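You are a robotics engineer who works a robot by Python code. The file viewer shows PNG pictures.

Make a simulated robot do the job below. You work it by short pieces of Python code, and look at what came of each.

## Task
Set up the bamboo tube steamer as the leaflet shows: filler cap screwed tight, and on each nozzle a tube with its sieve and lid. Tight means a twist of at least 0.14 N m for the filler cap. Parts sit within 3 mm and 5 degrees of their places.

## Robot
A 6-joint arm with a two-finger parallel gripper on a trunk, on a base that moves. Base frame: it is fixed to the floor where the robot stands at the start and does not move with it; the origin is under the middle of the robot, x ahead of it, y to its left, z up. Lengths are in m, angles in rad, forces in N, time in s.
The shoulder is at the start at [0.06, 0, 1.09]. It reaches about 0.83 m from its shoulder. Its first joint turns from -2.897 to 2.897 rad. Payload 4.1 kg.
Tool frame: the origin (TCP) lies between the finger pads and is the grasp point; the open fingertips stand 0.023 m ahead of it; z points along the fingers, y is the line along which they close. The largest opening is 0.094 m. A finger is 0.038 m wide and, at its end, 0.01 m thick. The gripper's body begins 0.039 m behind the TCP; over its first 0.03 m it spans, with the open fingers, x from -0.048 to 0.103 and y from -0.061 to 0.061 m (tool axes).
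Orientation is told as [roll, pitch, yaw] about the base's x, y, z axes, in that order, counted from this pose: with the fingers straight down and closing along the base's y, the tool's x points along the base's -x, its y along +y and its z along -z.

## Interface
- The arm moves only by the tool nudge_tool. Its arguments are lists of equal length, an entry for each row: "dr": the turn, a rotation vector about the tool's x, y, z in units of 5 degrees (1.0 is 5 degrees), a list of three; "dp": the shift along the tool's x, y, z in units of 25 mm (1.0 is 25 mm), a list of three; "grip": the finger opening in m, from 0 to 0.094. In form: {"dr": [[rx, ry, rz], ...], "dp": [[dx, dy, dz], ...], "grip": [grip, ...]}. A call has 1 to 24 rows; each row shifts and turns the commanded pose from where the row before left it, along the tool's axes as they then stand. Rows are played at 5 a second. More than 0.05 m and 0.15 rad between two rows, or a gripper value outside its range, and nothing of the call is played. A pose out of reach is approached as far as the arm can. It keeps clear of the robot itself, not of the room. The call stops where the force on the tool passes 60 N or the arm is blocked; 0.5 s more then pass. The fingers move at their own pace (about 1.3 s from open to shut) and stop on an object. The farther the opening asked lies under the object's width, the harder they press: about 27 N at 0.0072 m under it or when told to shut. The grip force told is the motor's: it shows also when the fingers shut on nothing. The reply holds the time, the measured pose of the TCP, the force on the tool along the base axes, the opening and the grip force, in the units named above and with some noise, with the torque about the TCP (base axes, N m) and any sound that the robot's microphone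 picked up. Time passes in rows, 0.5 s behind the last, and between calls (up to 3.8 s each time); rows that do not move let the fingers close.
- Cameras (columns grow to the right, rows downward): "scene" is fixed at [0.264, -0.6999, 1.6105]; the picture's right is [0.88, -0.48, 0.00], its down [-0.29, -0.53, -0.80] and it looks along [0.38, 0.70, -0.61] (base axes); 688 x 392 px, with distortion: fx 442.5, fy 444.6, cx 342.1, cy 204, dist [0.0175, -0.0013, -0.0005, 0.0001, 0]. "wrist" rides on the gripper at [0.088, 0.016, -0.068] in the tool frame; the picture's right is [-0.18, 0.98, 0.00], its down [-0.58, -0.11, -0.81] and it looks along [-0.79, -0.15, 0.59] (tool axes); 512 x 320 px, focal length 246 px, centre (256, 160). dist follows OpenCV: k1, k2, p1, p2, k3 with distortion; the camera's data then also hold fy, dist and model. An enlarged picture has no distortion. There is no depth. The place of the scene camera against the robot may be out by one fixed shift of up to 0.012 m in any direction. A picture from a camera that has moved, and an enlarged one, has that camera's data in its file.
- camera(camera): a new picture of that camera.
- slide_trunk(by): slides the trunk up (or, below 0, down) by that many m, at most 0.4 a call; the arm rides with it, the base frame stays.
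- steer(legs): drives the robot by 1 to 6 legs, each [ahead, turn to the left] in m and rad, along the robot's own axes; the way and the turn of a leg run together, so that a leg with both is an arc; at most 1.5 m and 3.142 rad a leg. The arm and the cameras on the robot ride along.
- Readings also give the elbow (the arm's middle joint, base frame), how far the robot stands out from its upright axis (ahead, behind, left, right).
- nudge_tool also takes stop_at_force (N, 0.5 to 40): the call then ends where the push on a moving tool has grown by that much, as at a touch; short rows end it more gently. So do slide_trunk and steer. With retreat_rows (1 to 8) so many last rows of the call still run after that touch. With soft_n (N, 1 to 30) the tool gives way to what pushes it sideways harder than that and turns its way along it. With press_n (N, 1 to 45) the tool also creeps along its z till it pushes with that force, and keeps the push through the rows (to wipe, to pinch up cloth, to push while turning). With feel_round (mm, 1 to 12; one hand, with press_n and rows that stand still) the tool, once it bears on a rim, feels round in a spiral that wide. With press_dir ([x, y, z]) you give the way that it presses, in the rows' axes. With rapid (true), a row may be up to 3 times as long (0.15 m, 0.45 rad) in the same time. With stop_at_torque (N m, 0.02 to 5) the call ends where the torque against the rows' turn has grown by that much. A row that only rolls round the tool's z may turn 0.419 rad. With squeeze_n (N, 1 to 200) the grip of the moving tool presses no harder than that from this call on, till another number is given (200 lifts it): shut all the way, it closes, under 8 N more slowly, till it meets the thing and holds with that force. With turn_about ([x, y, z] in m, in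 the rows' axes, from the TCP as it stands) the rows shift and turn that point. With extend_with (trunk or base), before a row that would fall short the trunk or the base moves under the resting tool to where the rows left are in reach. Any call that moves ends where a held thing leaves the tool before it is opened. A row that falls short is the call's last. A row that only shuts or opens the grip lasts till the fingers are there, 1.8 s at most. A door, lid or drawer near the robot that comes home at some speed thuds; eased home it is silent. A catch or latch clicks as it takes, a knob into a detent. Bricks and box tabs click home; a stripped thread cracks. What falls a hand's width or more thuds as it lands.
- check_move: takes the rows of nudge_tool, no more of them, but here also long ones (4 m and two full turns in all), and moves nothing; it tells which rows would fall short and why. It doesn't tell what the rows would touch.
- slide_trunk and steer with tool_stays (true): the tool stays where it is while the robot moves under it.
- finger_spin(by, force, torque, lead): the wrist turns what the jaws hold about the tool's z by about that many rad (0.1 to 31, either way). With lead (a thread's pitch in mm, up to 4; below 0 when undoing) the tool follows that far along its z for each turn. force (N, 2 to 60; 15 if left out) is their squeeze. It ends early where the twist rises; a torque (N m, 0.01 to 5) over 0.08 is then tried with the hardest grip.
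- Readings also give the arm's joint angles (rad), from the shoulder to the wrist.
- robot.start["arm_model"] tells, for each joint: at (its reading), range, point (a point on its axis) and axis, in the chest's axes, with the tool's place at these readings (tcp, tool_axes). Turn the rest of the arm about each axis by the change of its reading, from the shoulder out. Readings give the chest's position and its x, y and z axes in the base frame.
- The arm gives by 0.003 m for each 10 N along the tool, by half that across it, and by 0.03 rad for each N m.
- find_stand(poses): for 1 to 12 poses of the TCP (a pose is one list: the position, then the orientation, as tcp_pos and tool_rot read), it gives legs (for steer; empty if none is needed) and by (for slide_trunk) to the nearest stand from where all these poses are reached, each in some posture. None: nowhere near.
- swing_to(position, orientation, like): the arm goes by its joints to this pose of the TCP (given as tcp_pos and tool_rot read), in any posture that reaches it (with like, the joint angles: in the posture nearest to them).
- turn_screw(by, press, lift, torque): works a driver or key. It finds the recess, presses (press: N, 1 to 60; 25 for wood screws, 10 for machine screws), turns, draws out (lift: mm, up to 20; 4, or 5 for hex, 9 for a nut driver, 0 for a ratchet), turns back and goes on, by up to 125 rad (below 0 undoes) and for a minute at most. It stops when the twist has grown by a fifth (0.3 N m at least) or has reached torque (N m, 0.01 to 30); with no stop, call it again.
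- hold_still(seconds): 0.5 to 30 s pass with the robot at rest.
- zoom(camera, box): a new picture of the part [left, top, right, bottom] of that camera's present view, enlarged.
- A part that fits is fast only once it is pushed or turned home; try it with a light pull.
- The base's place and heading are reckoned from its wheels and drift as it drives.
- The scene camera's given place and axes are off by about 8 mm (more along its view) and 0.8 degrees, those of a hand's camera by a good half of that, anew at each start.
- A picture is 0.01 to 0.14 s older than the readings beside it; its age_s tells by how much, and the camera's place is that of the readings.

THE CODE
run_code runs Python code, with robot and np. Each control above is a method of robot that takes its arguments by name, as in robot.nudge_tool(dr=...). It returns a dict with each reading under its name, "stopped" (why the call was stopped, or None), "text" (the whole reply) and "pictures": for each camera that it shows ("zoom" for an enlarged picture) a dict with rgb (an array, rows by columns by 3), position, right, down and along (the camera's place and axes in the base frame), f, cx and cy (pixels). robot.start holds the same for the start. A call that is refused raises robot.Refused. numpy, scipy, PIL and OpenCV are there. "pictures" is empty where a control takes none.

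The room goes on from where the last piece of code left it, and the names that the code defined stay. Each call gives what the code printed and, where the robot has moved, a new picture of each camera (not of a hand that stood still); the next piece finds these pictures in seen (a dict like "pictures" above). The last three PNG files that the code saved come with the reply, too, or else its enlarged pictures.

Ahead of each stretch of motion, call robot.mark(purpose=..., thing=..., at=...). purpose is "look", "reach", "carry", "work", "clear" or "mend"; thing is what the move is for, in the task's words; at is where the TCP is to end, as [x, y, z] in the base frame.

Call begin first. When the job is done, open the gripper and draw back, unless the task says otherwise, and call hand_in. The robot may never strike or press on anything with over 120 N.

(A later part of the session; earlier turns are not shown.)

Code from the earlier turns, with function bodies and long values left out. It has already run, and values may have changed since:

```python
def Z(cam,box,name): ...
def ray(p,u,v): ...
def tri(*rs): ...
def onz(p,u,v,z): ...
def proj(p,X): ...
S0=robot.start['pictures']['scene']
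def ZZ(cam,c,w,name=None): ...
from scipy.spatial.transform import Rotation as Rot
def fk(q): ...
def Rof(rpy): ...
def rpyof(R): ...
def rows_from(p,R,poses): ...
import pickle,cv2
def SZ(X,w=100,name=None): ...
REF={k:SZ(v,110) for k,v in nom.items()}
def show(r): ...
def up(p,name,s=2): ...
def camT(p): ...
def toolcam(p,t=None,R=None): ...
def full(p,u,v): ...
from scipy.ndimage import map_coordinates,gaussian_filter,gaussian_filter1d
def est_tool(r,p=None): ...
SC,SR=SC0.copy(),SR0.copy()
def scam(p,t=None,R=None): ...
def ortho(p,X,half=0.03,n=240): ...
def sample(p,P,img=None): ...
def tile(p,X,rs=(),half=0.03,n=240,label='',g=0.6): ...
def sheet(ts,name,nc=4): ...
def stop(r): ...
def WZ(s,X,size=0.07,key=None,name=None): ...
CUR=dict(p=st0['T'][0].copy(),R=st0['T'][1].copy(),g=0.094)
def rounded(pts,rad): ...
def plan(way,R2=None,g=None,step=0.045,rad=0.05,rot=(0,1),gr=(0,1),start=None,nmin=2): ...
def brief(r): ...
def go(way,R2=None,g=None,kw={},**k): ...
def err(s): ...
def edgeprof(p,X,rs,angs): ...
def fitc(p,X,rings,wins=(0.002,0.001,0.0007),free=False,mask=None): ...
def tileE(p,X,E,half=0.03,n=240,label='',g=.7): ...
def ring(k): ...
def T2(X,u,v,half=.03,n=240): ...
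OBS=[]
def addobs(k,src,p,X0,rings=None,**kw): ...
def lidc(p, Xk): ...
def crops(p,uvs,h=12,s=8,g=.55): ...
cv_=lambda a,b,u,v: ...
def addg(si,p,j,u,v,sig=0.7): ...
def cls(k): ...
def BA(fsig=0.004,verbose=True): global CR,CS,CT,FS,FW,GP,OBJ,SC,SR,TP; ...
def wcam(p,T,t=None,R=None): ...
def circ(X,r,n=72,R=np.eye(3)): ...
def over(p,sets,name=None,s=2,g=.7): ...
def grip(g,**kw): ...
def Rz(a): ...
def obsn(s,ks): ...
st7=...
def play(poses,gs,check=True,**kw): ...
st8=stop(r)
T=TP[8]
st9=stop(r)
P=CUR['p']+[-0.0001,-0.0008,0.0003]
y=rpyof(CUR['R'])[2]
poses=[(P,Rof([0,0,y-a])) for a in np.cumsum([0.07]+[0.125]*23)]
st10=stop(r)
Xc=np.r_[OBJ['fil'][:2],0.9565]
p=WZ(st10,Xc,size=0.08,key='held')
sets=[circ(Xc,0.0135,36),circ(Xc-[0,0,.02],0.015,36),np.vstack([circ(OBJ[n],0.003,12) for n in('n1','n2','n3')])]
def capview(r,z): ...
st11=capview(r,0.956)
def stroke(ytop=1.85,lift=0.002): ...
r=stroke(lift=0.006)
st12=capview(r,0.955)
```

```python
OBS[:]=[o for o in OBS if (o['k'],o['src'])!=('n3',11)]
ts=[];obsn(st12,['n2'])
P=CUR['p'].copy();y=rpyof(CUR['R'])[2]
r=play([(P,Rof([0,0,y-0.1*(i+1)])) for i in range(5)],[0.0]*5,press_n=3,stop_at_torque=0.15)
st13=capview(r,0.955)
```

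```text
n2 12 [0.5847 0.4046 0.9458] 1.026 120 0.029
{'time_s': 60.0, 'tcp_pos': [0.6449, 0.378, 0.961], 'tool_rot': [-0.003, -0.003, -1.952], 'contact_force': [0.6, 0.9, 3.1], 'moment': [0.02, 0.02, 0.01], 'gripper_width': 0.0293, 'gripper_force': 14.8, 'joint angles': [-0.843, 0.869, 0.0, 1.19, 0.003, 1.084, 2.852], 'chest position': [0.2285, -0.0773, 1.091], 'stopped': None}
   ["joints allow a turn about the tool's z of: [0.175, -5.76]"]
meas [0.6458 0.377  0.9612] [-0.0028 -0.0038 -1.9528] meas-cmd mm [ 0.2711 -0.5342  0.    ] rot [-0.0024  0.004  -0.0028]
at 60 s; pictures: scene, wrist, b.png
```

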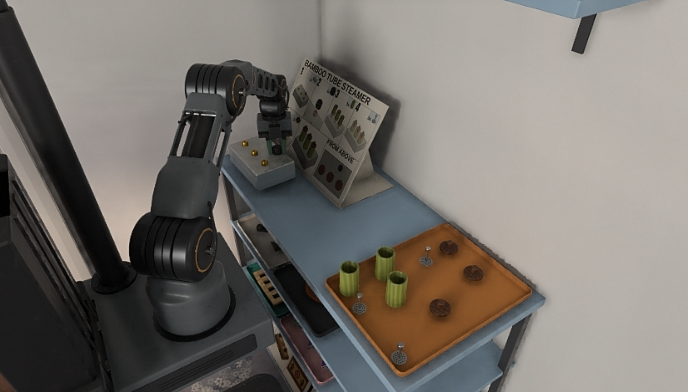

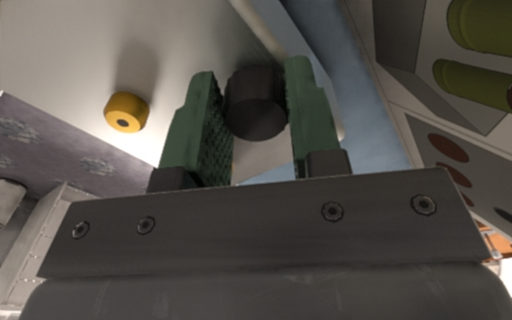

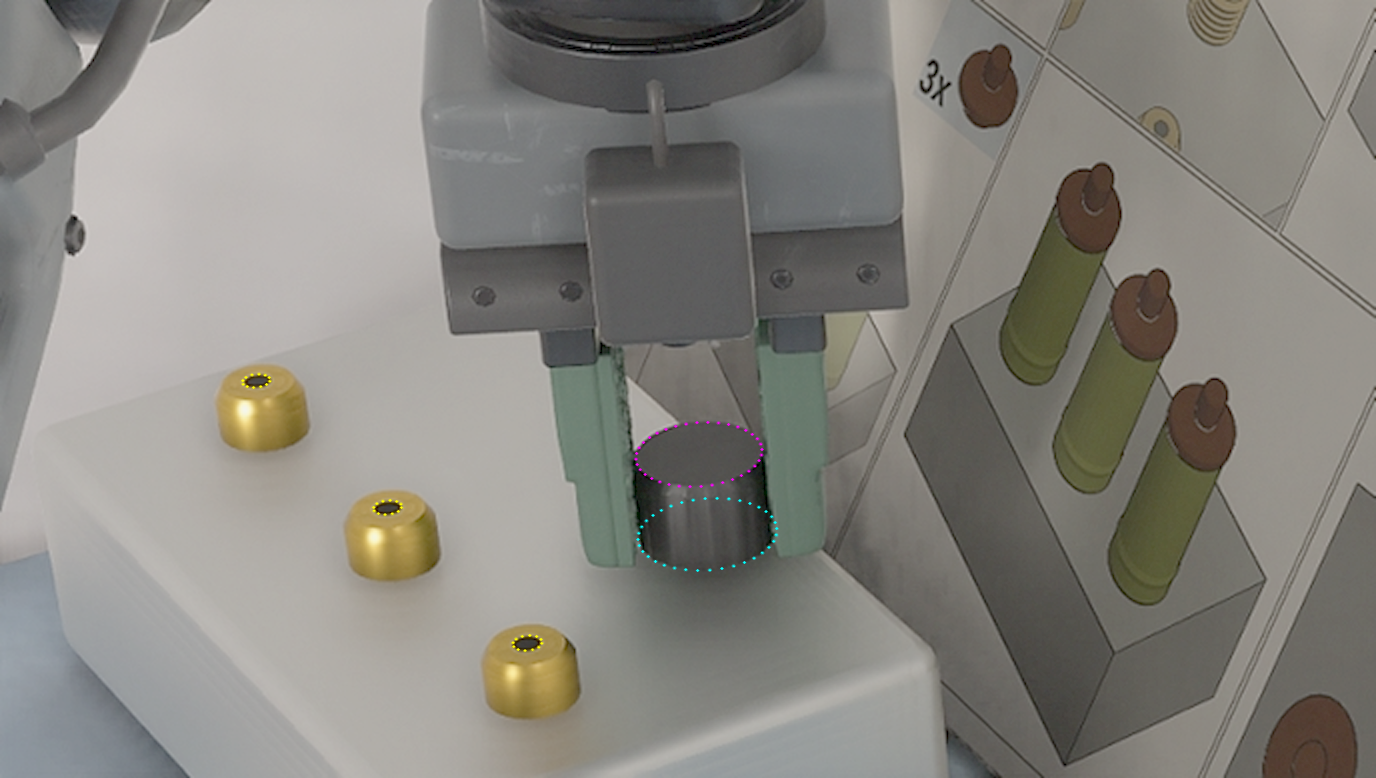

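```python
def stroke(ytop=1.85,lift=0.002,da=0.11):
    P=CUR['p']+[0,0,lift];y=rpyof(CUR['R'])[2]
    robot.mark(purpose='work',thing='filler cap',at=P.tolist())
    tot=ytop-y;n=int(np.ceil(tot/0.41+1.1));w=np.ones(n);w[0]=.5;w[-1]=.4
    poses=[(CUR['p'],CUR['R']),(P,Rof([0,0,y+0.1]))]+[(P,Rof([0,0,y+0.1+a])) for a in np.cumsum(w)/w.sum()*(tot-0.1)]; poses.append(poses[-1])
    r=play(poses,[0.039]*(len(poses)-1)+[0.0])
    poses=[(P,Rof([0,0,ytop-a])) for a in np.cumsum([0.08]+[da]*23)]
    return play(poses,[0.0]*24,press_n=3,stop_at_torque=0.17)
r=stroke(ytop=1.2,lift=0.003); st14=capview(r,0.9545)
```

```text
{'time_s': 64.0, 'tcp_pos': [0.6451, 0.3795, 0.9626], 'tool_rot': [0.004, 0.002, 1.203], 'contact_force': [-1.9, 0.6, -0.4], 'moment': [0.04, 0.03, 0.01], 'gripper_width': 0.0293, 'gripper_force': 15.1, 'joint angles': [-0.845, 0.869, 0.0, 1.185, 0.002, 1.093, -0.304], 'chest position': [0.2285, -0.077, 1.091], 'stopped': None}
   ["joints allow a turn about the tool's z of: [3.316, -2.618]"]
{'time_s': 69.5, 'tcp_pos': [0.6446, 0.3782, 0.962], 'tool_rot': [0.0, -0.002, -1.407], 'contact_force': [-0.1, -0.5, 2.2], 'moment': [-0.04, 0.0, 0.06], 'gripper_width': 0.029, 'gripper_force': 15.2, 'joint angles': [-0.845, 0.867, 0.0, 1.19, 0.0, 1.086, 2.307], 'chest position': [0.2285, -0.0773, 1.091], 'stopped': None}
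   ["joints allow a turn about the tool's z of: [0.698, -5.236]"]
meas [0.6463 0.3773 0.9624] [-0.0007 -0.0024 -1.4074] meas-cmd mm [ 0.7865 -0.2148  0.    ] rot [-0.0025  0.0003  0.0026]
at 69 s; pictures: scene, wrist, b.png
```

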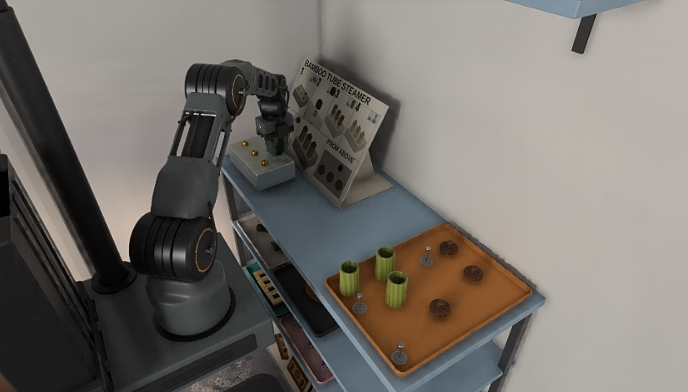

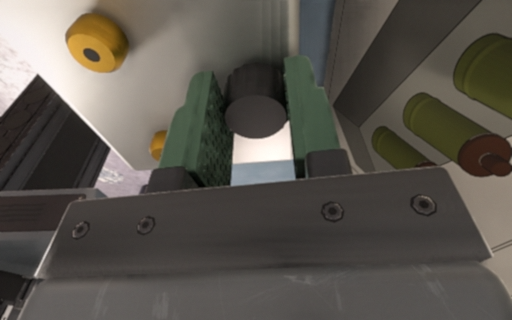

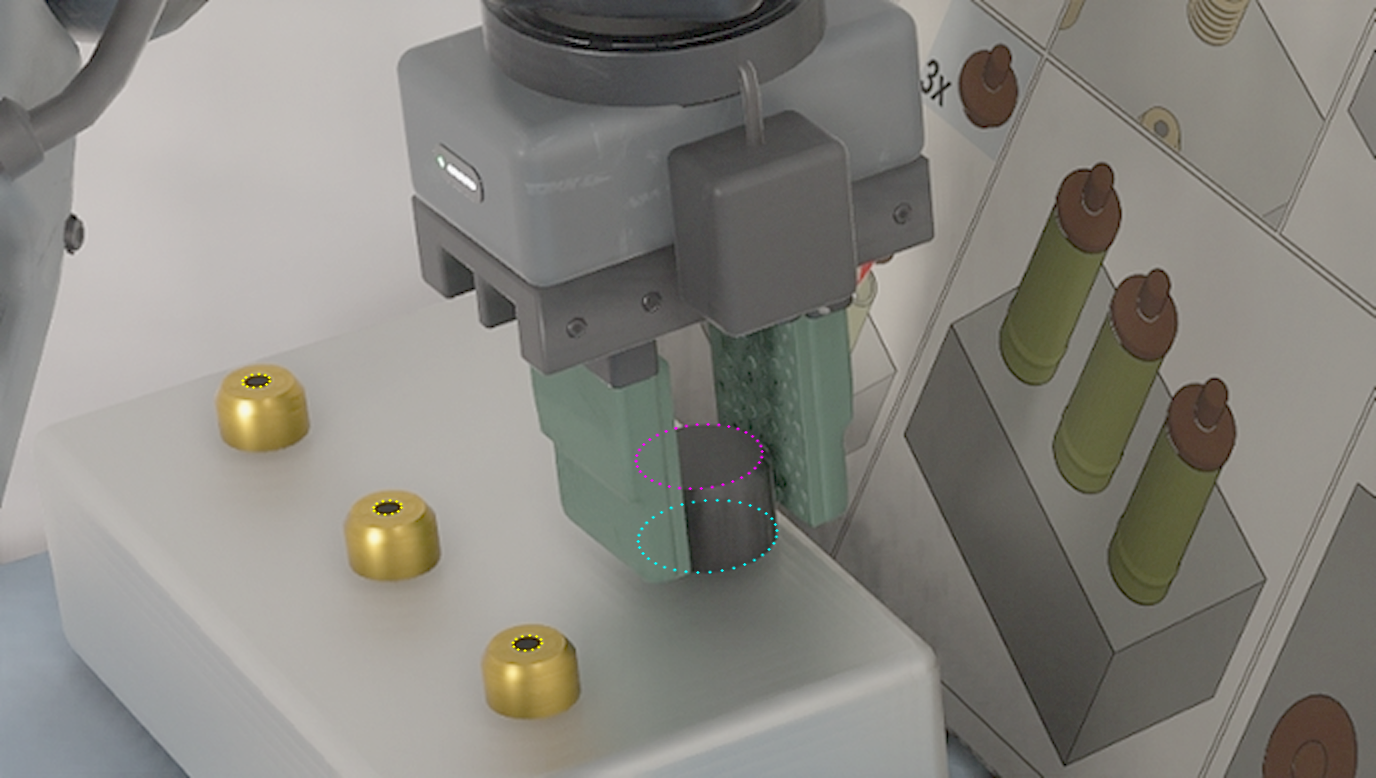

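```python
def capz(s):
    p=scam(s['sg']);az=np.arctan2(OBJ['fil'][1]-SC[1],OBJ['fil'][0]-SC[0]);zz=np.arange(0.951,0.961,0.00005);out=[]
    for r_,dz,a in [(0.0135,0,az+np.radians(np.arange(-15,10,1.))),(0.0147,-0.02,az+np.pi+np.radians(np.arange(-10,35,1.)))]:
        P=np.stack([OBJ['fil'][0]+r_*np.cos(a)[:,None]+0*zz,OBJ['fil'][1]+r_*np.sin(a)[:,None]+0*zz,zz[None]+dz+0*a[:,None]],-1)
        I=sample(p,P).mean(0);G=np.linalg.norm(gaussian_filter1d(I,6,axis=0,order=1,mode='nearest'),axis=1);out.append(round(zz[G.argmax()],5))
    return out
for s,a in [(st7,0),(st8,3.33),(st9,3.33),(st10,6.28),(st11,9.8),(st12,13.1),(st13,13.6),(st14,16.2)]: print(a,capz(s))
Xc=np.r_[OBJ['fil'][:2],0.9545]
tl=[]
for s in (st10,st11,st12,st13,st14):
    im=s['z']['held']['rgb'][30:230,156:356];tl.append(cv2.resize((255*np.clip(im/140.,0,1)**.8).astype(np.uint8),None,fx=1.6,fy=1.6))
sheet(tl,'a.png',3)
```

```text
0 [np.float64(0.95945), np.float64(0.9566)]
3.33 [np.float64(0.95835), np.float64(0.95805)]
3.33 [np.float64(0.9585), np.float64(0.95825)]
6.28 [np.float64(0.95755), np.float64(0.9575)]
9.8 [np.float64(0.9565), np.float64(0.956)]
13.1 [np.float64(0.95535), np.float64(0.95505)]
13.6 [np.float64(0.9552), np.float64(0.9547)]
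16.2 [np.float64(0.95445), np.float64(0.95405)]
at 69 s; pictures: a.png
```

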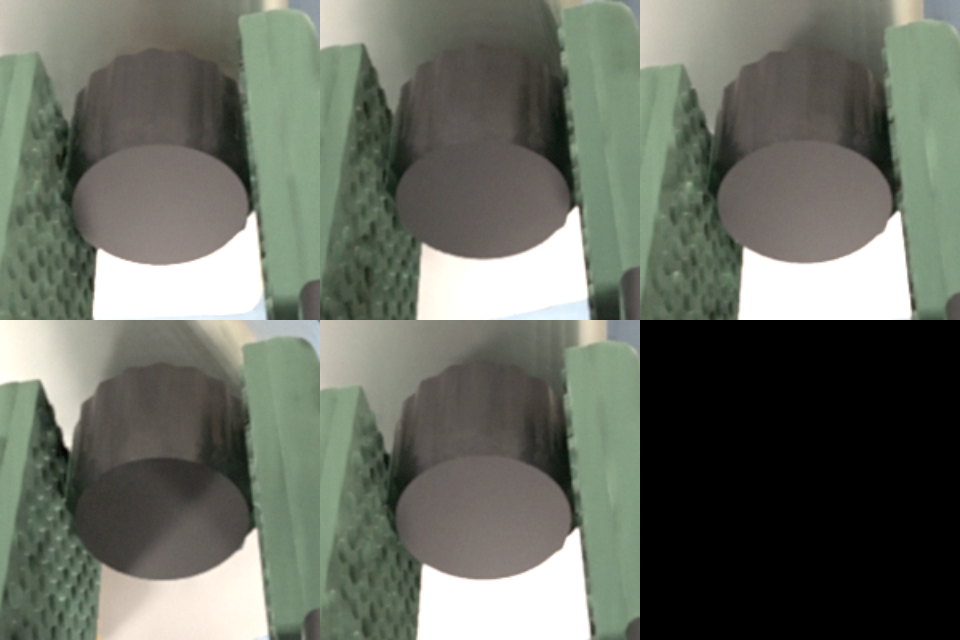

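```python
P=CUR['p'].copy();y=rpyof(CUR['R'])[2]
r=play([(P,Rof([0,0,y-0.08*(i+1)])) for i in range(7)],[0.0]*7,press_n=3,stop_at_torque=0.17)
st15=capview(r,0.954);print(capz(st15))
```

```text
{'time_s': 71.3, 'tcp_pos': [0.6444, 0.3783, 0.9618], 'tool_rot': [-0.003, -0.003, -1.969], 'contact_force': [0.1, -0.1, 1.6], 'moment': [-0.02, -0.03, 0.01], 'gripper_width': 0.029, 'gripper_force': 15.0, 'joint angles': [-0.845, 0.867, 0.0, 1.192, 0.002, 1.084, 2.869], 'chest position': [0.2285, -0.0774, 1.091], 'stopped': None}
   ["joints allow a turn about the tool's z of: [0.0, -5.76]"]
meas [0.6457 0.3771 0.9626] [-0.0015 -0.0039 -1.9696] meas-cmd mm [ 0.1754 -0.4242  0.    ] rot [-0.003   0.0029  0.0004]
[np.float64(0.9543), np.float64(0.95385)]
at 71 s; pictures: scene, wrist, b.png
```

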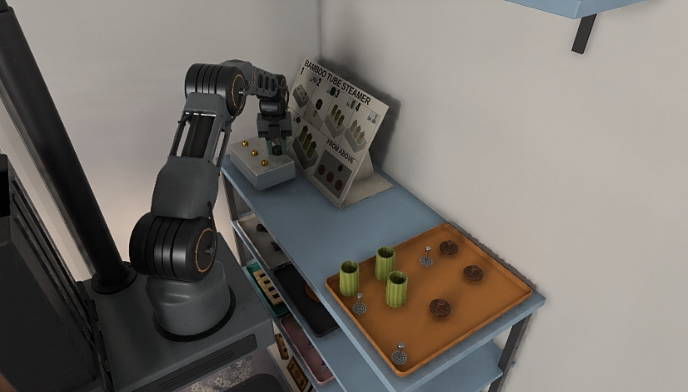

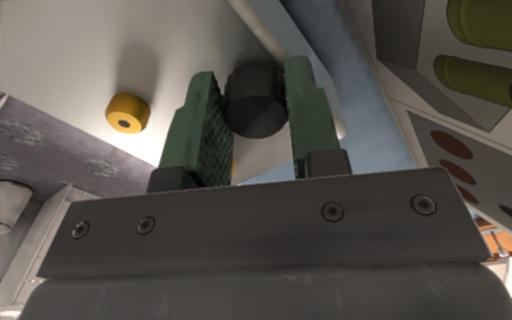

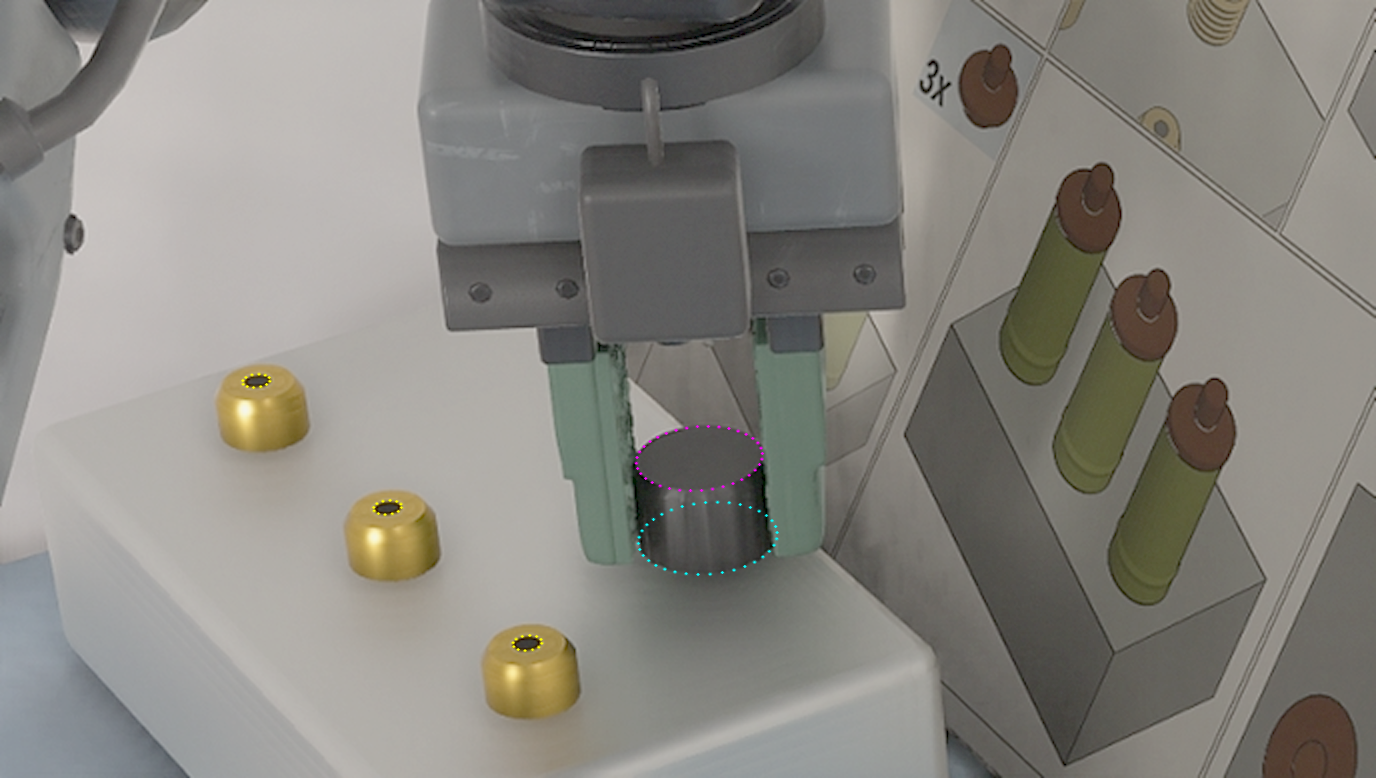

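```python
r=stroke(ytop=1.5,lift=0.0015,da=0.11); st16=capview(r,0.9535);print(capz(st16))
```

```text
{'time_s': 75.5, 'tcp_pos': [0.6449, 0.3775, 0.9614], 'tool_rot': [-0.001, 0.002, 1.506], 'contact_force': [-2.7, 0.9, -0.6], 'moment': [0.0, 0.01, -0.01], 'gripper_width': 0.0289, 'gripper_force': 14.5, 'joint angles': [-0.845, 0.867, 0.0, 1.19, 0.0, 1.084, -0.606], 'chest position': [0.2283, -0.0771, 1.091], 'stopped': None}
   ["joints allow a turn about the tool's z of: [3.491, -2.269]"]
{'time_s': 79.8, 'tcp_pos': [0.6453, 0.3771, 0.9609], 'tool_rot': [0.0, 0.002, -0.35], 'contact_force': [0.3, 0.9, 0.3], 'moment': [0.0, 0.0, -0.19], 'gripper_width': 0.0289, 'gripper_force': 15.0, 'joint angles': [-0.843, 0.867, 0.0, 1.192, 0.002, 1.082, 1.248], 'chest position': [0.2286, -0.0772, 1.091], 'stopped': 'stopped in row 18: the torque grew by the amount asked; the commanded pose is now the measured one'}
   ["joints allow a turn about the tool's z of: [1.745, -4.189]", 'stopped in row 18: the torque grew by the amount asked; the commanded pose is now the measured one']
meas [0.6466 0.3768 0.9618] [ 0.0007  0.0011 -0.3497] meas-cmd mm [ 1.0844 -0.7817  0.    ] rot [0. 0. 0.]
[np.float64(0.9604), np.float64(0.9539)]
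at 80 s; pictures: scene, wrist, b.png
```

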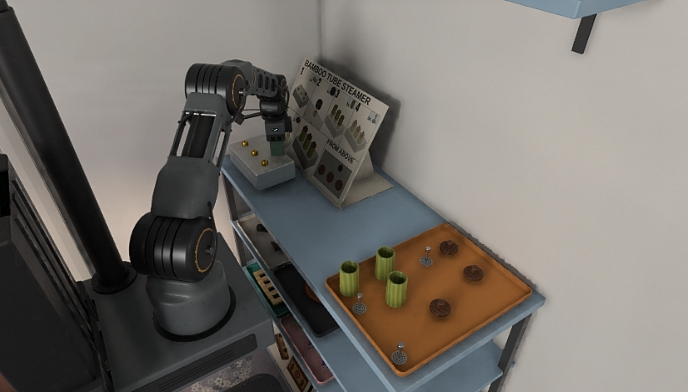

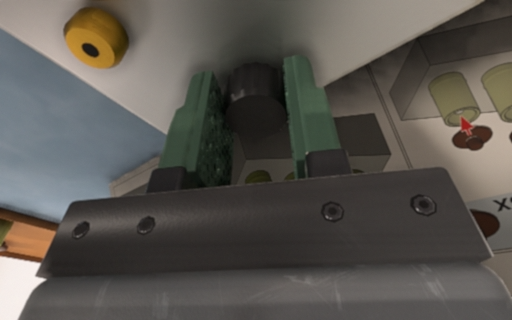

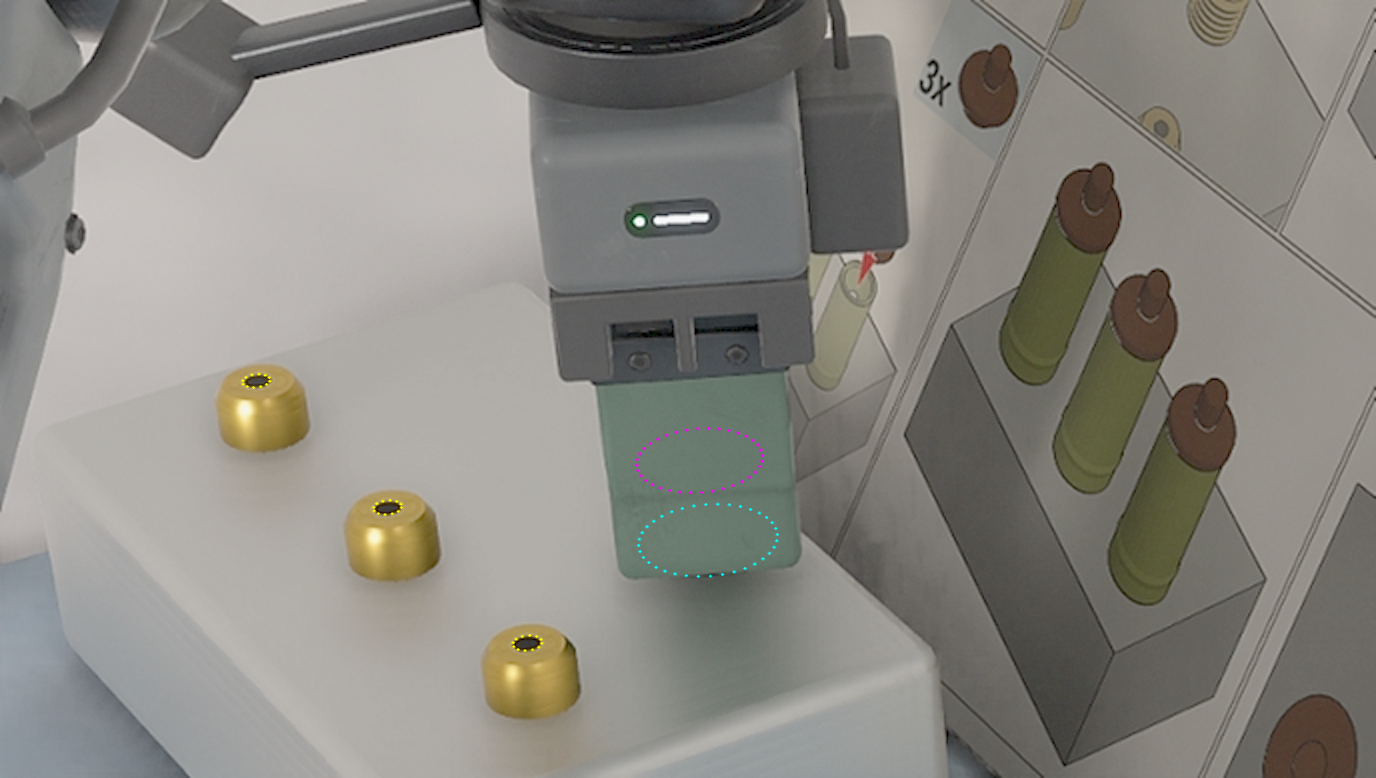

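```python
ts=[];obsn(st16,['n3'])
P=CUR['p'].copy();R_=CUR['R'].copy()
robot.mark(purpose='work',thing='filler cap',at=P.tolist())
r=play([(P,Rz(-0.008*(i+1))@R_) for i in range(3)],[0.0]*3)
```

```text
n3 16 [0.5904 0.3386 0.9458] 1.015 120 0.032
{'time_s': 80.6, 'tcp_pos': [0.6458, 0.3775, 0.9607], 'tool_rot': [-0.003, 0.003, -0.355], 'contact_force': [-1.3, -2.9, 0.9], 'moment': [0.02, 0.0, 0.2], 'gripper_width': 0.0289, 'gripper_force': 14.9, 'joint angles': [-0.845, 0.869, 0.0, 1.189, 0.002, 1.084, 1.253], 'chest position': [0.2285, -0.0775, 1.091], 'stopped': None}
   ["joints allow a turn about the tool's z of: [1.745, -4.189]"]
at 81 s; pictures: scene, wrist, 230_zoom.png
```

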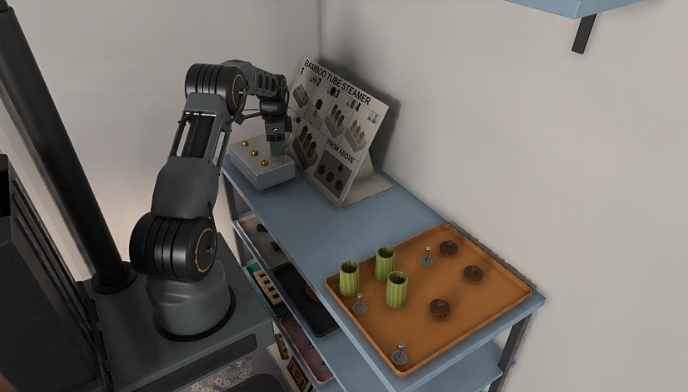

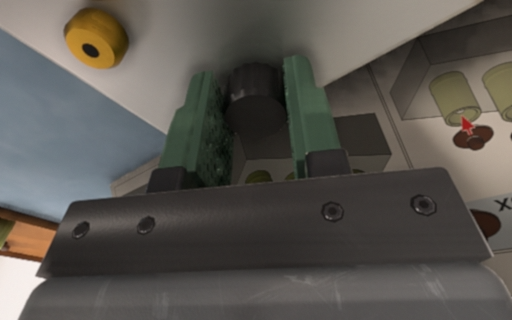

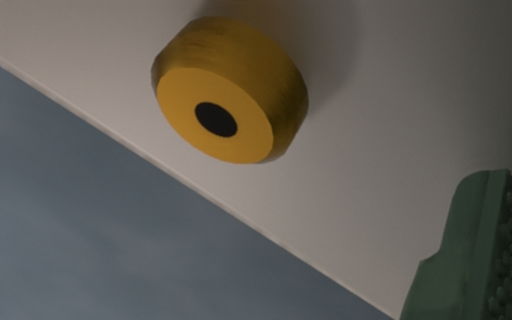

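```python
for i in range(2):
    r=robot.hold_still(seconds=0.5); brief(r)
BA(verbose=False)
```

```text
{'time_s': 81.1, 'tcp_pos': [0.6458, 0.3775, 0.9607], 'tool_rot': [-0.003, 0.003, -0.356], 'contact_force': [0.1, -2.3, 0.7], 'moment': [-0.07, 0.01, 0.16], 'gripper_width': 0.0289, 'gripper_force': 15.0, 'joint angles': [-0.845, 0.871, 0.0, 1.187, 0.002, 1.086, 1.255], 'chest position': [0.2285, -0.0775, 1.091], 'stopped': None}
   ['mean force: [-1.21, -3.03, 1.16]']
{'time_s': 81.6, 'tcp_pos': [0.6458, 0.3775, 0.9607], 'tool_rot': [-0.004, 0.003, -0.356], 'contact_force': [-1.5, -4.3, 1.9], 'moment': [-0.06, 0.03, 0.12], 'gripper_width': 0.0289, 'gripper_force': 14.6, 'joint angles': [-0.845, 0.871, 0.0, 1.187, 0.002, 1.087, 1.257], 'chest position': [0.2285, -0.0775, 1.091], 'stopped': None}
   ['mean force: [-1.58, -2.85, 0.8]']
fingers [ 0.5 -0.5 -0.2 -0.   0.1 -0.9 -0.2  0.5 -0.3  1.6  0.7  0.5  0.1 -0.1 -0.   0.4 -0.1  0.4 -0.1 -0.3]
cost 22.9 n 139
ct [ 77.6  14.8 -70.5] +- [0.3 0.1 1. ]
cr [ 2.1 -9.   2.7] +- [0.8 1.1 1.1]
sc [ 11.  -11.   15.3] +- [1.5 2.1 2.4]
sr [-9.9  6.7 -0.6] +- [0.8 1.1 0.8]
f [-1.1 -0.6] +- [1.9 2.9]
g [ 18.7  48.3  23.3 -28.7  26.8  39.4  21.7 -48.7] +- [0.2 0.2 1.  1.  0.3 0.1 0.1 1. ]
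cap [ 912.4 -315.4] +- [0.7 0.4]
fil [645.7 377.9] +- [0.4 0.6]
l1 [ 739.5 -282.2] +- [0.6 0.4]
l2 [ 867.6 -240.3] +- [0.9 0.5]
l3 [ 872.6 -148.3] +- [0.9 0.6]
n1 [576.1 469.9] +- [0.4 0.5]
n2 [583.4 404.1] +- [0.3 0.3]
n3 [590.6 338.4] +- [0.3 0.4]
s1 [ 593.9 -197.5] +- [0.5 0.5]
s2 [ 601.2 -334.6] +- [0.5 0.4]
s3 [ 802. -153.] +- [0.7 0.5]
tA [ 601. -141.] +- [0.5 0.6]
tB [ 693.2 -140.6] +- [0.6 0.6]
tC [ 673.9 -214.4] +- [0.5 0.4]
zcap [ 894.1 1021.3] +- [1.2 6.1]
zfil [ 946.3 1031.3] +- [ 1.1 11.3]
zl [ 886.8 1030.2] +- [1.3 4.4]
zn [ 945.4 1012.6] +- [1.  9.7]
zs [ 877.  1021.8] +- [1.3 4.8]
zt [ 945.1 1016.8] +- [1.2 5.1]
at 82 s; pictures: scene, wrist
```

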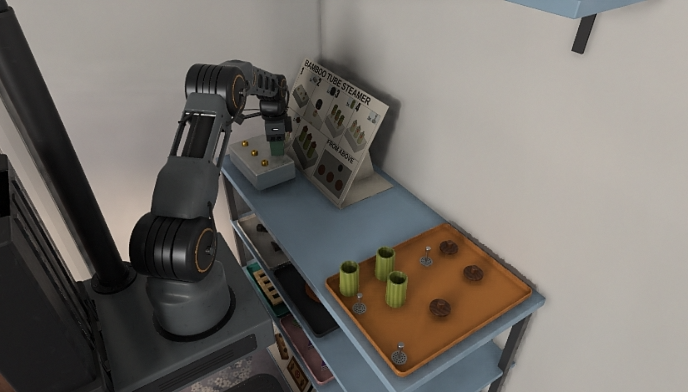

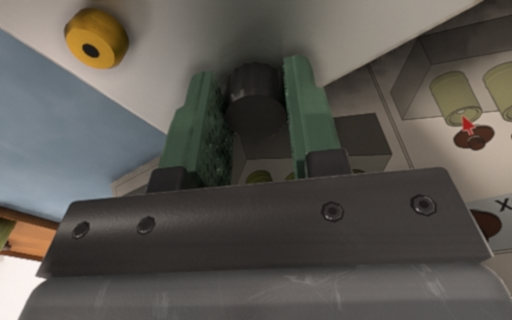

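```python
R_=CUR['R'].copy()
r=play([(P,Rz(-0.006*(i+1))@R_) for i in range(2)],[0.0]*2)
st17=capview(r,0.9535)
pz=scam(REF['tA']);A=OBJ['tA']
over(pz,[circ(A,0.0168),circ(A-[0,0,.001],0.0203),circ(np.r_[A[:2],0.8745],0.020)],'a.png');
```

```text
{'time_s': 82.4, 'tcp_pos': [0.6459, 0.3775, 0.9608], 'tool_rot': [0.0, 0.002, -0.37], 'contact_force': [-0.6, -2.8, 1.2], 'moment': [-0.14, 0.07, 0.18], 'gripper_width': 0.0289, 'gripper_force': 14.6, 'joint angles': [-0.843, 0.869, 0.0, 1.189, 0.002, 1.086, 1.271], 'chest position': [0.2285, -0.0774, 1.091], 'stopped': None}
   ["joints allow a turn about the tool's z of: [1.745, -4.189]"]
meas [0.6467 0.3775 0.9619] [-0.      0.0008 -0.3704] meas-cmd mm [ 1.1481 -0.0073  0.0927] rot [-0.0008 -0.0001  0.0153]
at 82 s; pictures: scene, wrist, b.png, a.png
```

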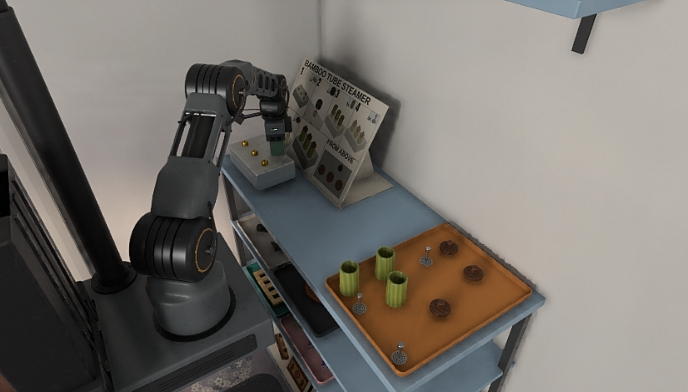

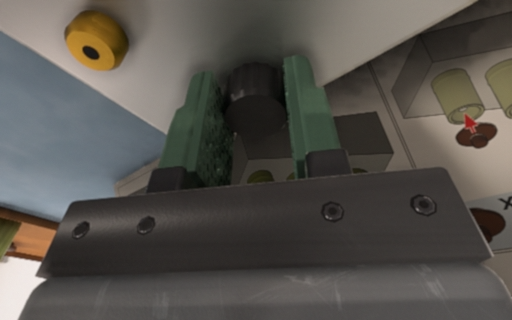

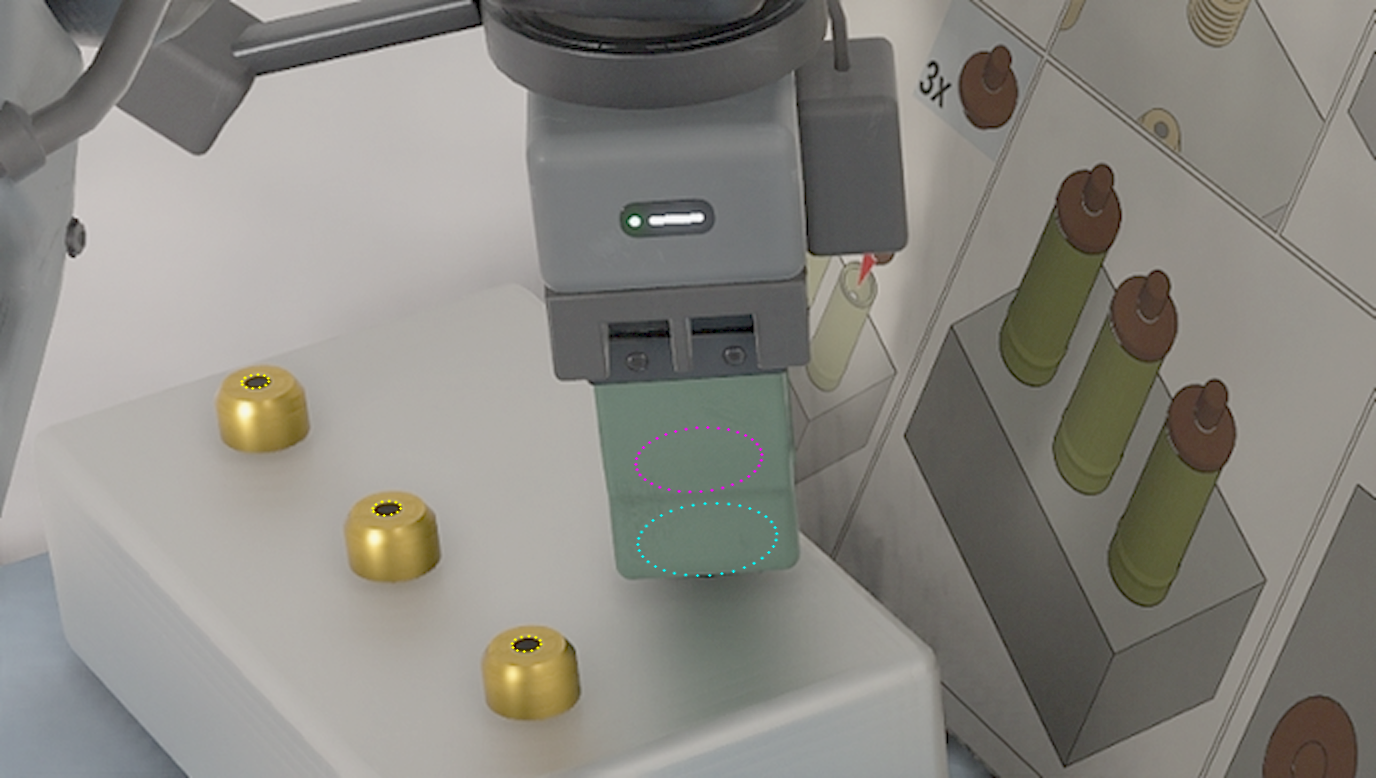

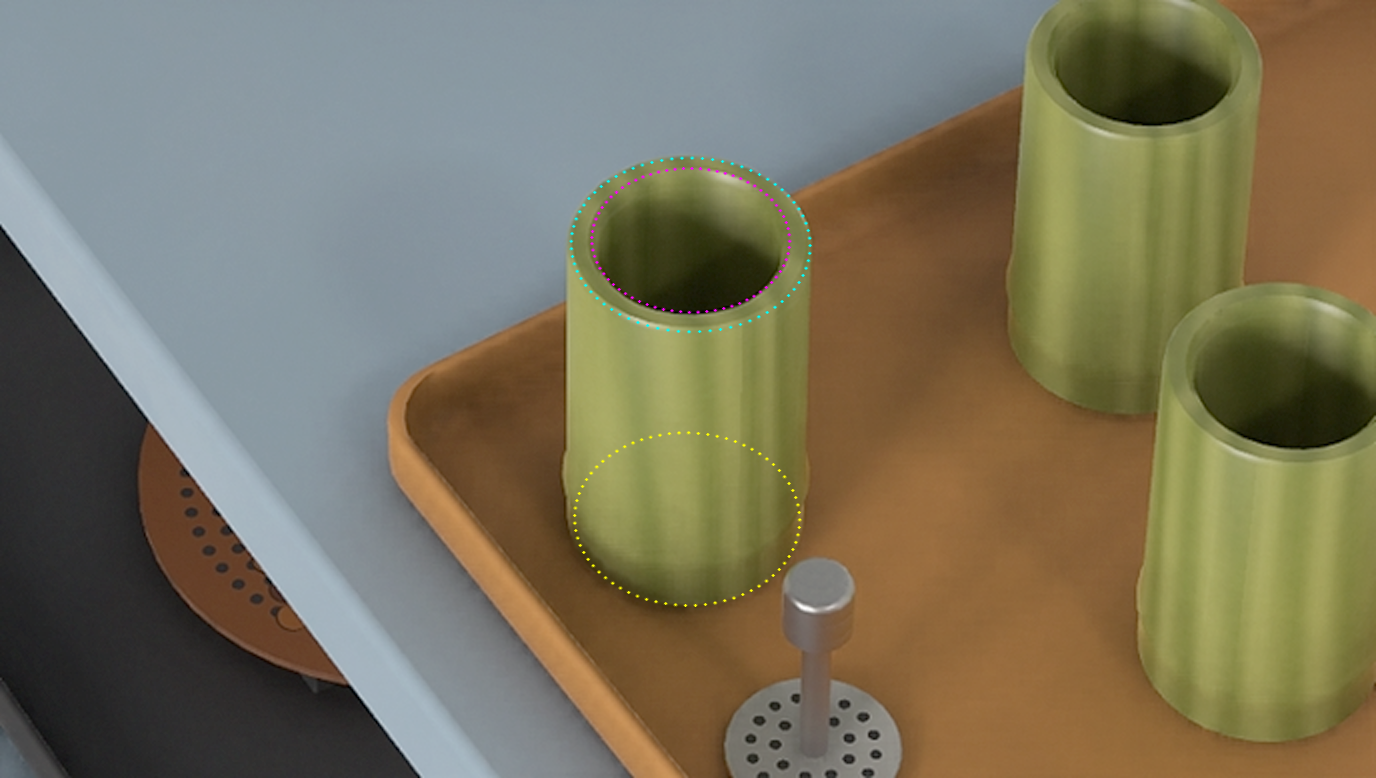

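```python
R_=CUR['R'].copy()
r=play([(P,Rz(-0.008*(i+1))@R_) for i in range(3)],[0.0]*3,squeeze_n=24)
if r['moment'][2]<0.24:
    R_=CUR['R'].copy()
    r=play([(P,Rz(-0.012*(i+1))@R_) for i in range(4)],[0.0]*4)
st17=capview(r,0.9535)
```

```text
{'time_s': 83.1, 'tcp_pos': [0.6459, 0.3775, 0.9608], 'tool_rot': [-0.003, 0.003, -0.392], 'contact_force': [0.5, -0.9, 0.1], 'moment': [-0.01, -0.01, 0.17], 'gripper_width': 0.0286, 'gripper_force': 21.2, 'joint angles': [-0.843, 0.869, 0.0, 1.189, 0.002, 1.086, 1.293], 'chest position': [0.2286, -0.0773, 1.091], 'stopped': None}
   ["joints allow a turn about the tool's z of: [1.571, -4.189]"]
{'time_s': 84.0, 'tcp_pos': [0.6459, 0.3774, 0.9607], 'tool_rot': [-0.001, 0.002, -0.438], 'contact_force': [0.1, -0.2, 0.6], 'moment': [0.07, -0.05, 0.29], 'gripper_width': 0.0286, 'gripper_force': 21.4, 'joint angles': [-0.843, 0.869, 0.0, 1.19, 0.002, 1.084, 1.339], 'chest position': [0.2286, -0.0773, 1.091], 'stopped': None}
   ["joints allow a turn about the tool's z of: [1.571, -4.363]"]
meas [0.6466 0.3768 0.9622] [-0.0005  0.0011 -0.439 ] meas-cmd mm [ 1.0616 -0.7812  0.4092] rot [-0.0011  0.0006  0.0186]
at 84 s; pictures: scene, wrist, b.png
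```

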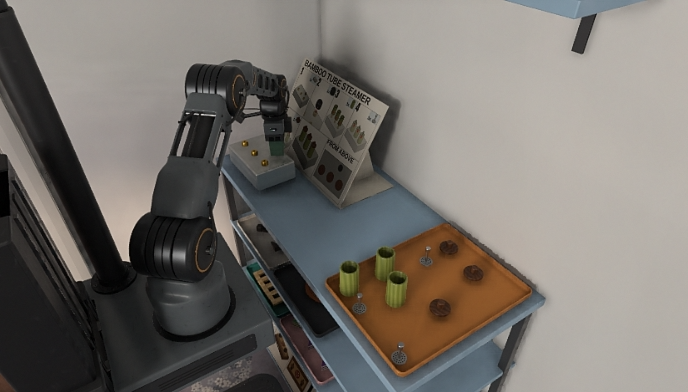

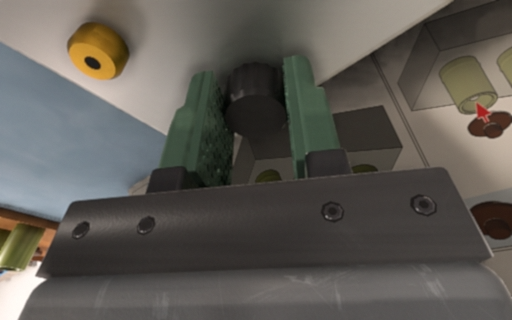

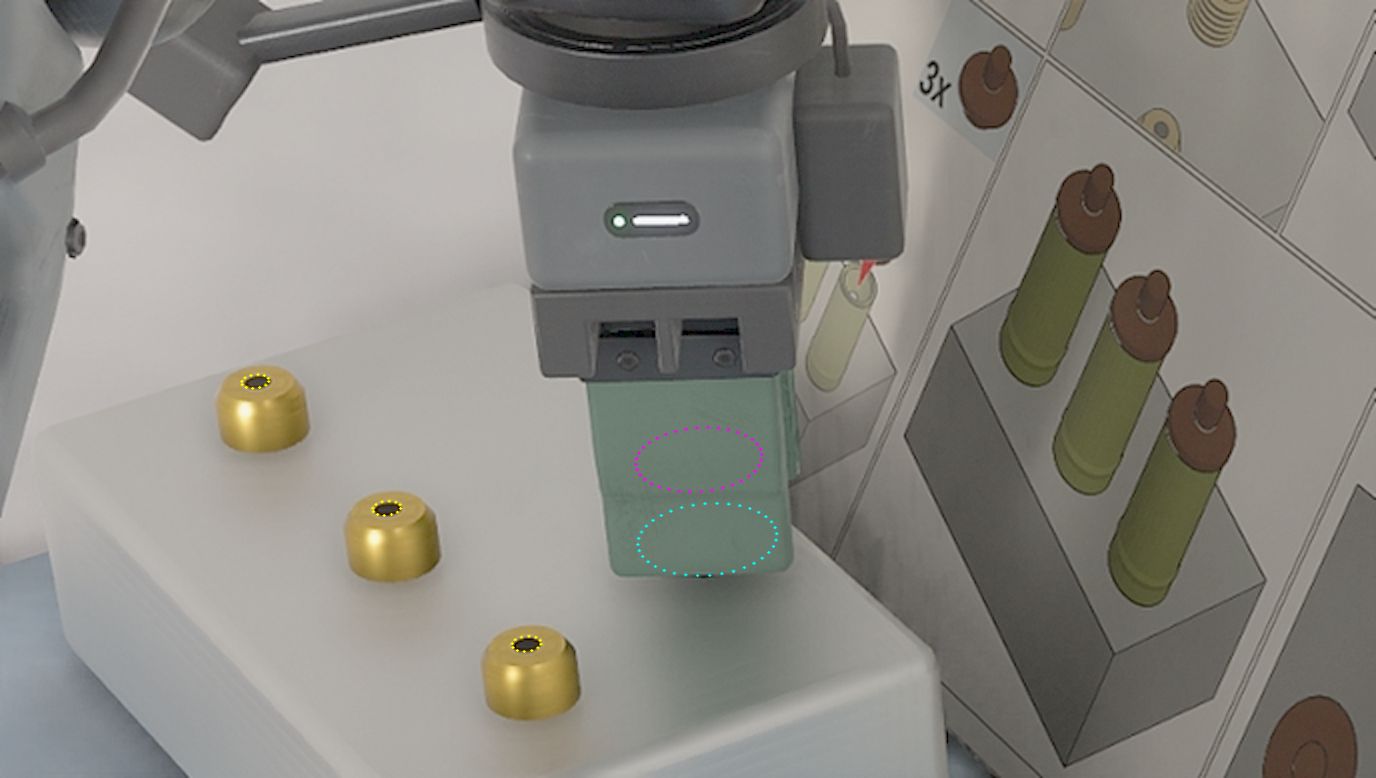

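```python
CUR['p']=CUR['p']+[0.0007,-0.0004,0.0002]
robot.mark(purpose='clear',thing='filler cap',at=(CUR['p']+[0,0,0.05]).tolist())
grip(0.045,squeeze_n=200)
def goto_tube(k,yaw,up=0.06):
    A=OBJ[k];Pg=A+[0,0,-0.003]
    robot.mark(purpose='reach',thing='tube',at=Pg.tolist())
    z=max(CUR['p'][2]+up,1.03)
    r=go([np.r_[CUR['p'][:2],z],np.r_[Pg[:2],1.04],Pg],Rof([0,0,yaw]),0.058,rad=[min(0.04,up-0.028),0.06],rot=(.1,.8),gr=(.1,.5),step=0.048)
    s=stop(r);err(s)
    p=WZ(s,A,size=0.07,key=k);X,sc,E,res=fitc(p,A,[(0.0165,-0.0005,120,240),(0.020,-0.0008,-40,40)],free=True)
    print('tube',X,sc,res,'in tool',(X-s['T'][0])@s['T'][1]); over(p,[E[:,:3],circ(A,0.0168)],'a.png')
    return s,X
s,X=goto_tube('tA',-0.2,0.08)
```

```text
{'time_s': 84.8, 'tcp_pos': [0.6458, 0.3777, 0.9606], 'tool_rot': [-0.002, 0.003, -0.449], 'contact_force': [-0.4, -0.1, 0.6], 'moment': [-0.01, -0.01, -0.04], 'gripper_width': 0.0444, 'gripper_force': 0.1, 'joint angles': [-0.843, 0.869, 0.0, 1.19, 0.002, 1.084, 1.349], 'chest position': [0.2286, -0.0772, 1.091], 'stopped': None}
   ['mean force: [-0.09, -0.56, -0.02]', "joints allow a turn about the tool's z of: [1.571, -4.363]"]
{'time_s': 88.5, 'tcp_pos': [0.606, -0.1411, 0.9398], 'tool_rot': [0.002, 0.0, -0.192], 'contact_force': [0.6, -0.2, 0.0], 'moment': [0.03, 0.02, 0.02], 'gripper_width': 0.0569, 'gripper_force': 0.2, 'joint angles': [0.264, 0.262, 0.0, 2.321, 0.002, 0.559, -0.016], 'chest position': [0.229, -0.0777, 1.09], 'stopped': None}
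   ["joints allow a turn about the tool's z of: [2.967, -2.967]"]
meas [ 0.6072 -0.141   0.9404] [ 0.0024 -0.0015 -0.1921] meas-cmd mm [ 6.1722 -0.0267 -1.7316] rot [ 0.0021 -0.002   0.0079]
tube [ 0.6009 -0.1417  0.9451] 1.028361016788491 0.0001074208150725793 in tool [ 0.0061 -0.0018 -0.0047]
at 89 s; pictures: scene, wrist, a.png
```

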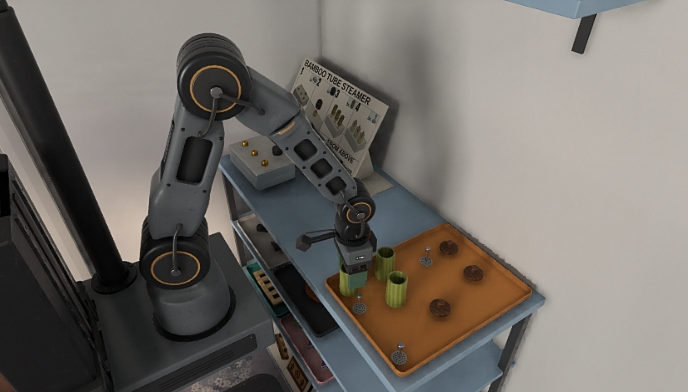

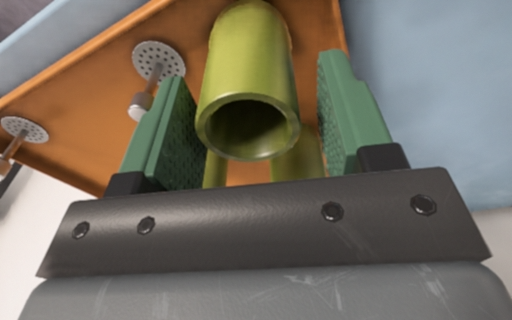

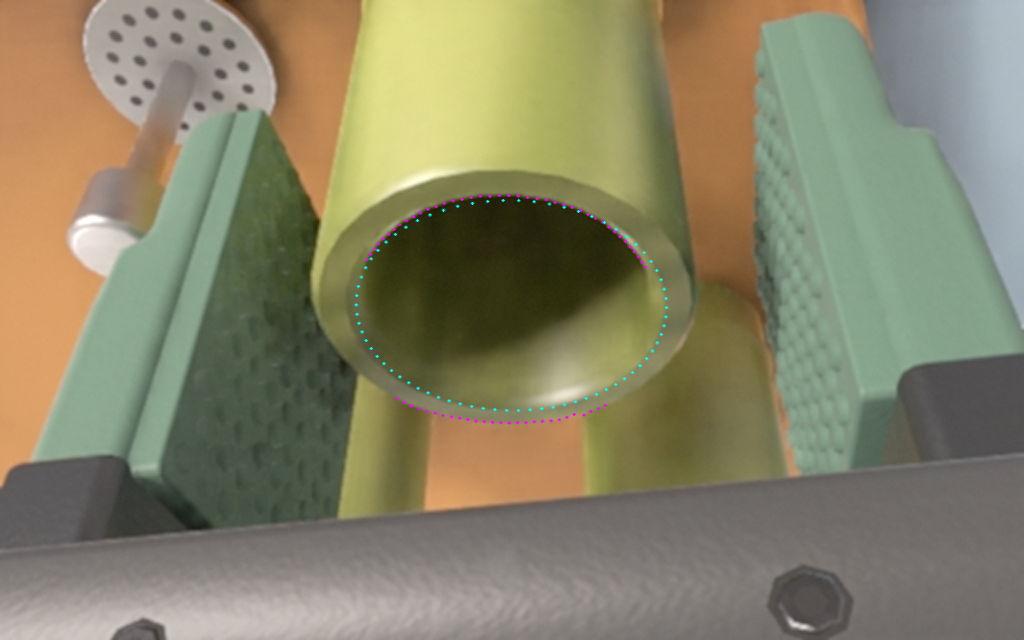

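```python
CUR['R']=Rot.from_rotvec([0.0026,-0.001,0.0108]).as_matrix()@CUR['R'];CUR['p']=s['T'][0].copy()
KF=dict(P=np.diag([.0008]*3+[.002,.003,.002])**2,p=CUR['p'].copy())
def skew(v): return np.array([[0,-v[2],v[1]],[v[2],0,-v[0]],[-v[1],v[0],0]])
def kf(s):
    F=np.eye(6);F[:3,3:]=-skew(CUR['p']-KF['p']);P=F@KF['P']@F.T+np.diag([.0001]*3+[.0001]*3)**2
    z=np.r_[s['T'][0]-CUR['p'],Rot.from_matrix(s['T'][1]@CUR['R'].T).as_rotvec()]
    K=P@np.linalg.inv(P+np.diag([.0009]*3+[.004]*3)**2);x=K@z
    CUR['p']=CUR['p']+x[:3];CUR['R']=Rot.from_rotvec(x[3:]).as_matrix()@CUR['R'];KF.update(P=(np.eye(6)-K)@P,p=CUR['p'].copy())
def kfz(sig=0.0015): KF['P'][2,2]+=sig**2
TUBE=[(0.0168,-0.0005,120,240),(0.0203,-0.0008,-30,30)]
def grab_tube(k,s,X,yaw):
    d=X+[0,0,-0.003]-s['T'][0];P=CUR['p']+d
    r=play([(P,Rof([0,0,yaw]))]*2,[0.05,0.03])
    s=stop(r);err(s);kf(s)
    p=WZ(s,X,size=0.07,key=k);X,sc,E,res=fitc(p,X,TUBE,free=True)
    H=dict(t=(X-s['T'][0])@s['T'][1],R=s['T'][1],yaw=yaw); print('tube',X,sc,res,'in tool',H['t'])
    over(p,[E[:,:3]],'a.png'); return H
H=grab_tube('tA',s,X,-0.2)
```

```text
{'time_s': 89.4, 'tcp_pos': [0.5996, -0.1411, 0.9416], 'tool_rot': [-0.001, -0.001, -0.201], 'contact_force': [1.2, 0.2, 2.9], 'moment': [0.0, -0.02, -0.01], 'gripper_width': 0.0397, 'gripper_force': 26.2, 'joint angles': [0.271, 0.239, 0.0, 2.344, 0.002, 0.557, -0.012], 'chest position': [0.2288, -0.0777, 1.09], 'stopped': None}
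   ["joints allow a turn about the tool's z of: [2.967, -2.967]"]
meas [ 0.6007 -0.1414  0.9419] [ 0.0004 -0.0027 -0.2022] meas-cmd mm [-0.1422  0.2118 -0.2123] rot [-0.0002 -0.0027 -0.0022]
tube [ 0.6002 -0.1413  0.9451] 0.995393116306929 6.61690284264405e-05 in tool [ 0.0006  0.     -0.0032]
at 89 s; pictures: scene, wrist, a.png
```

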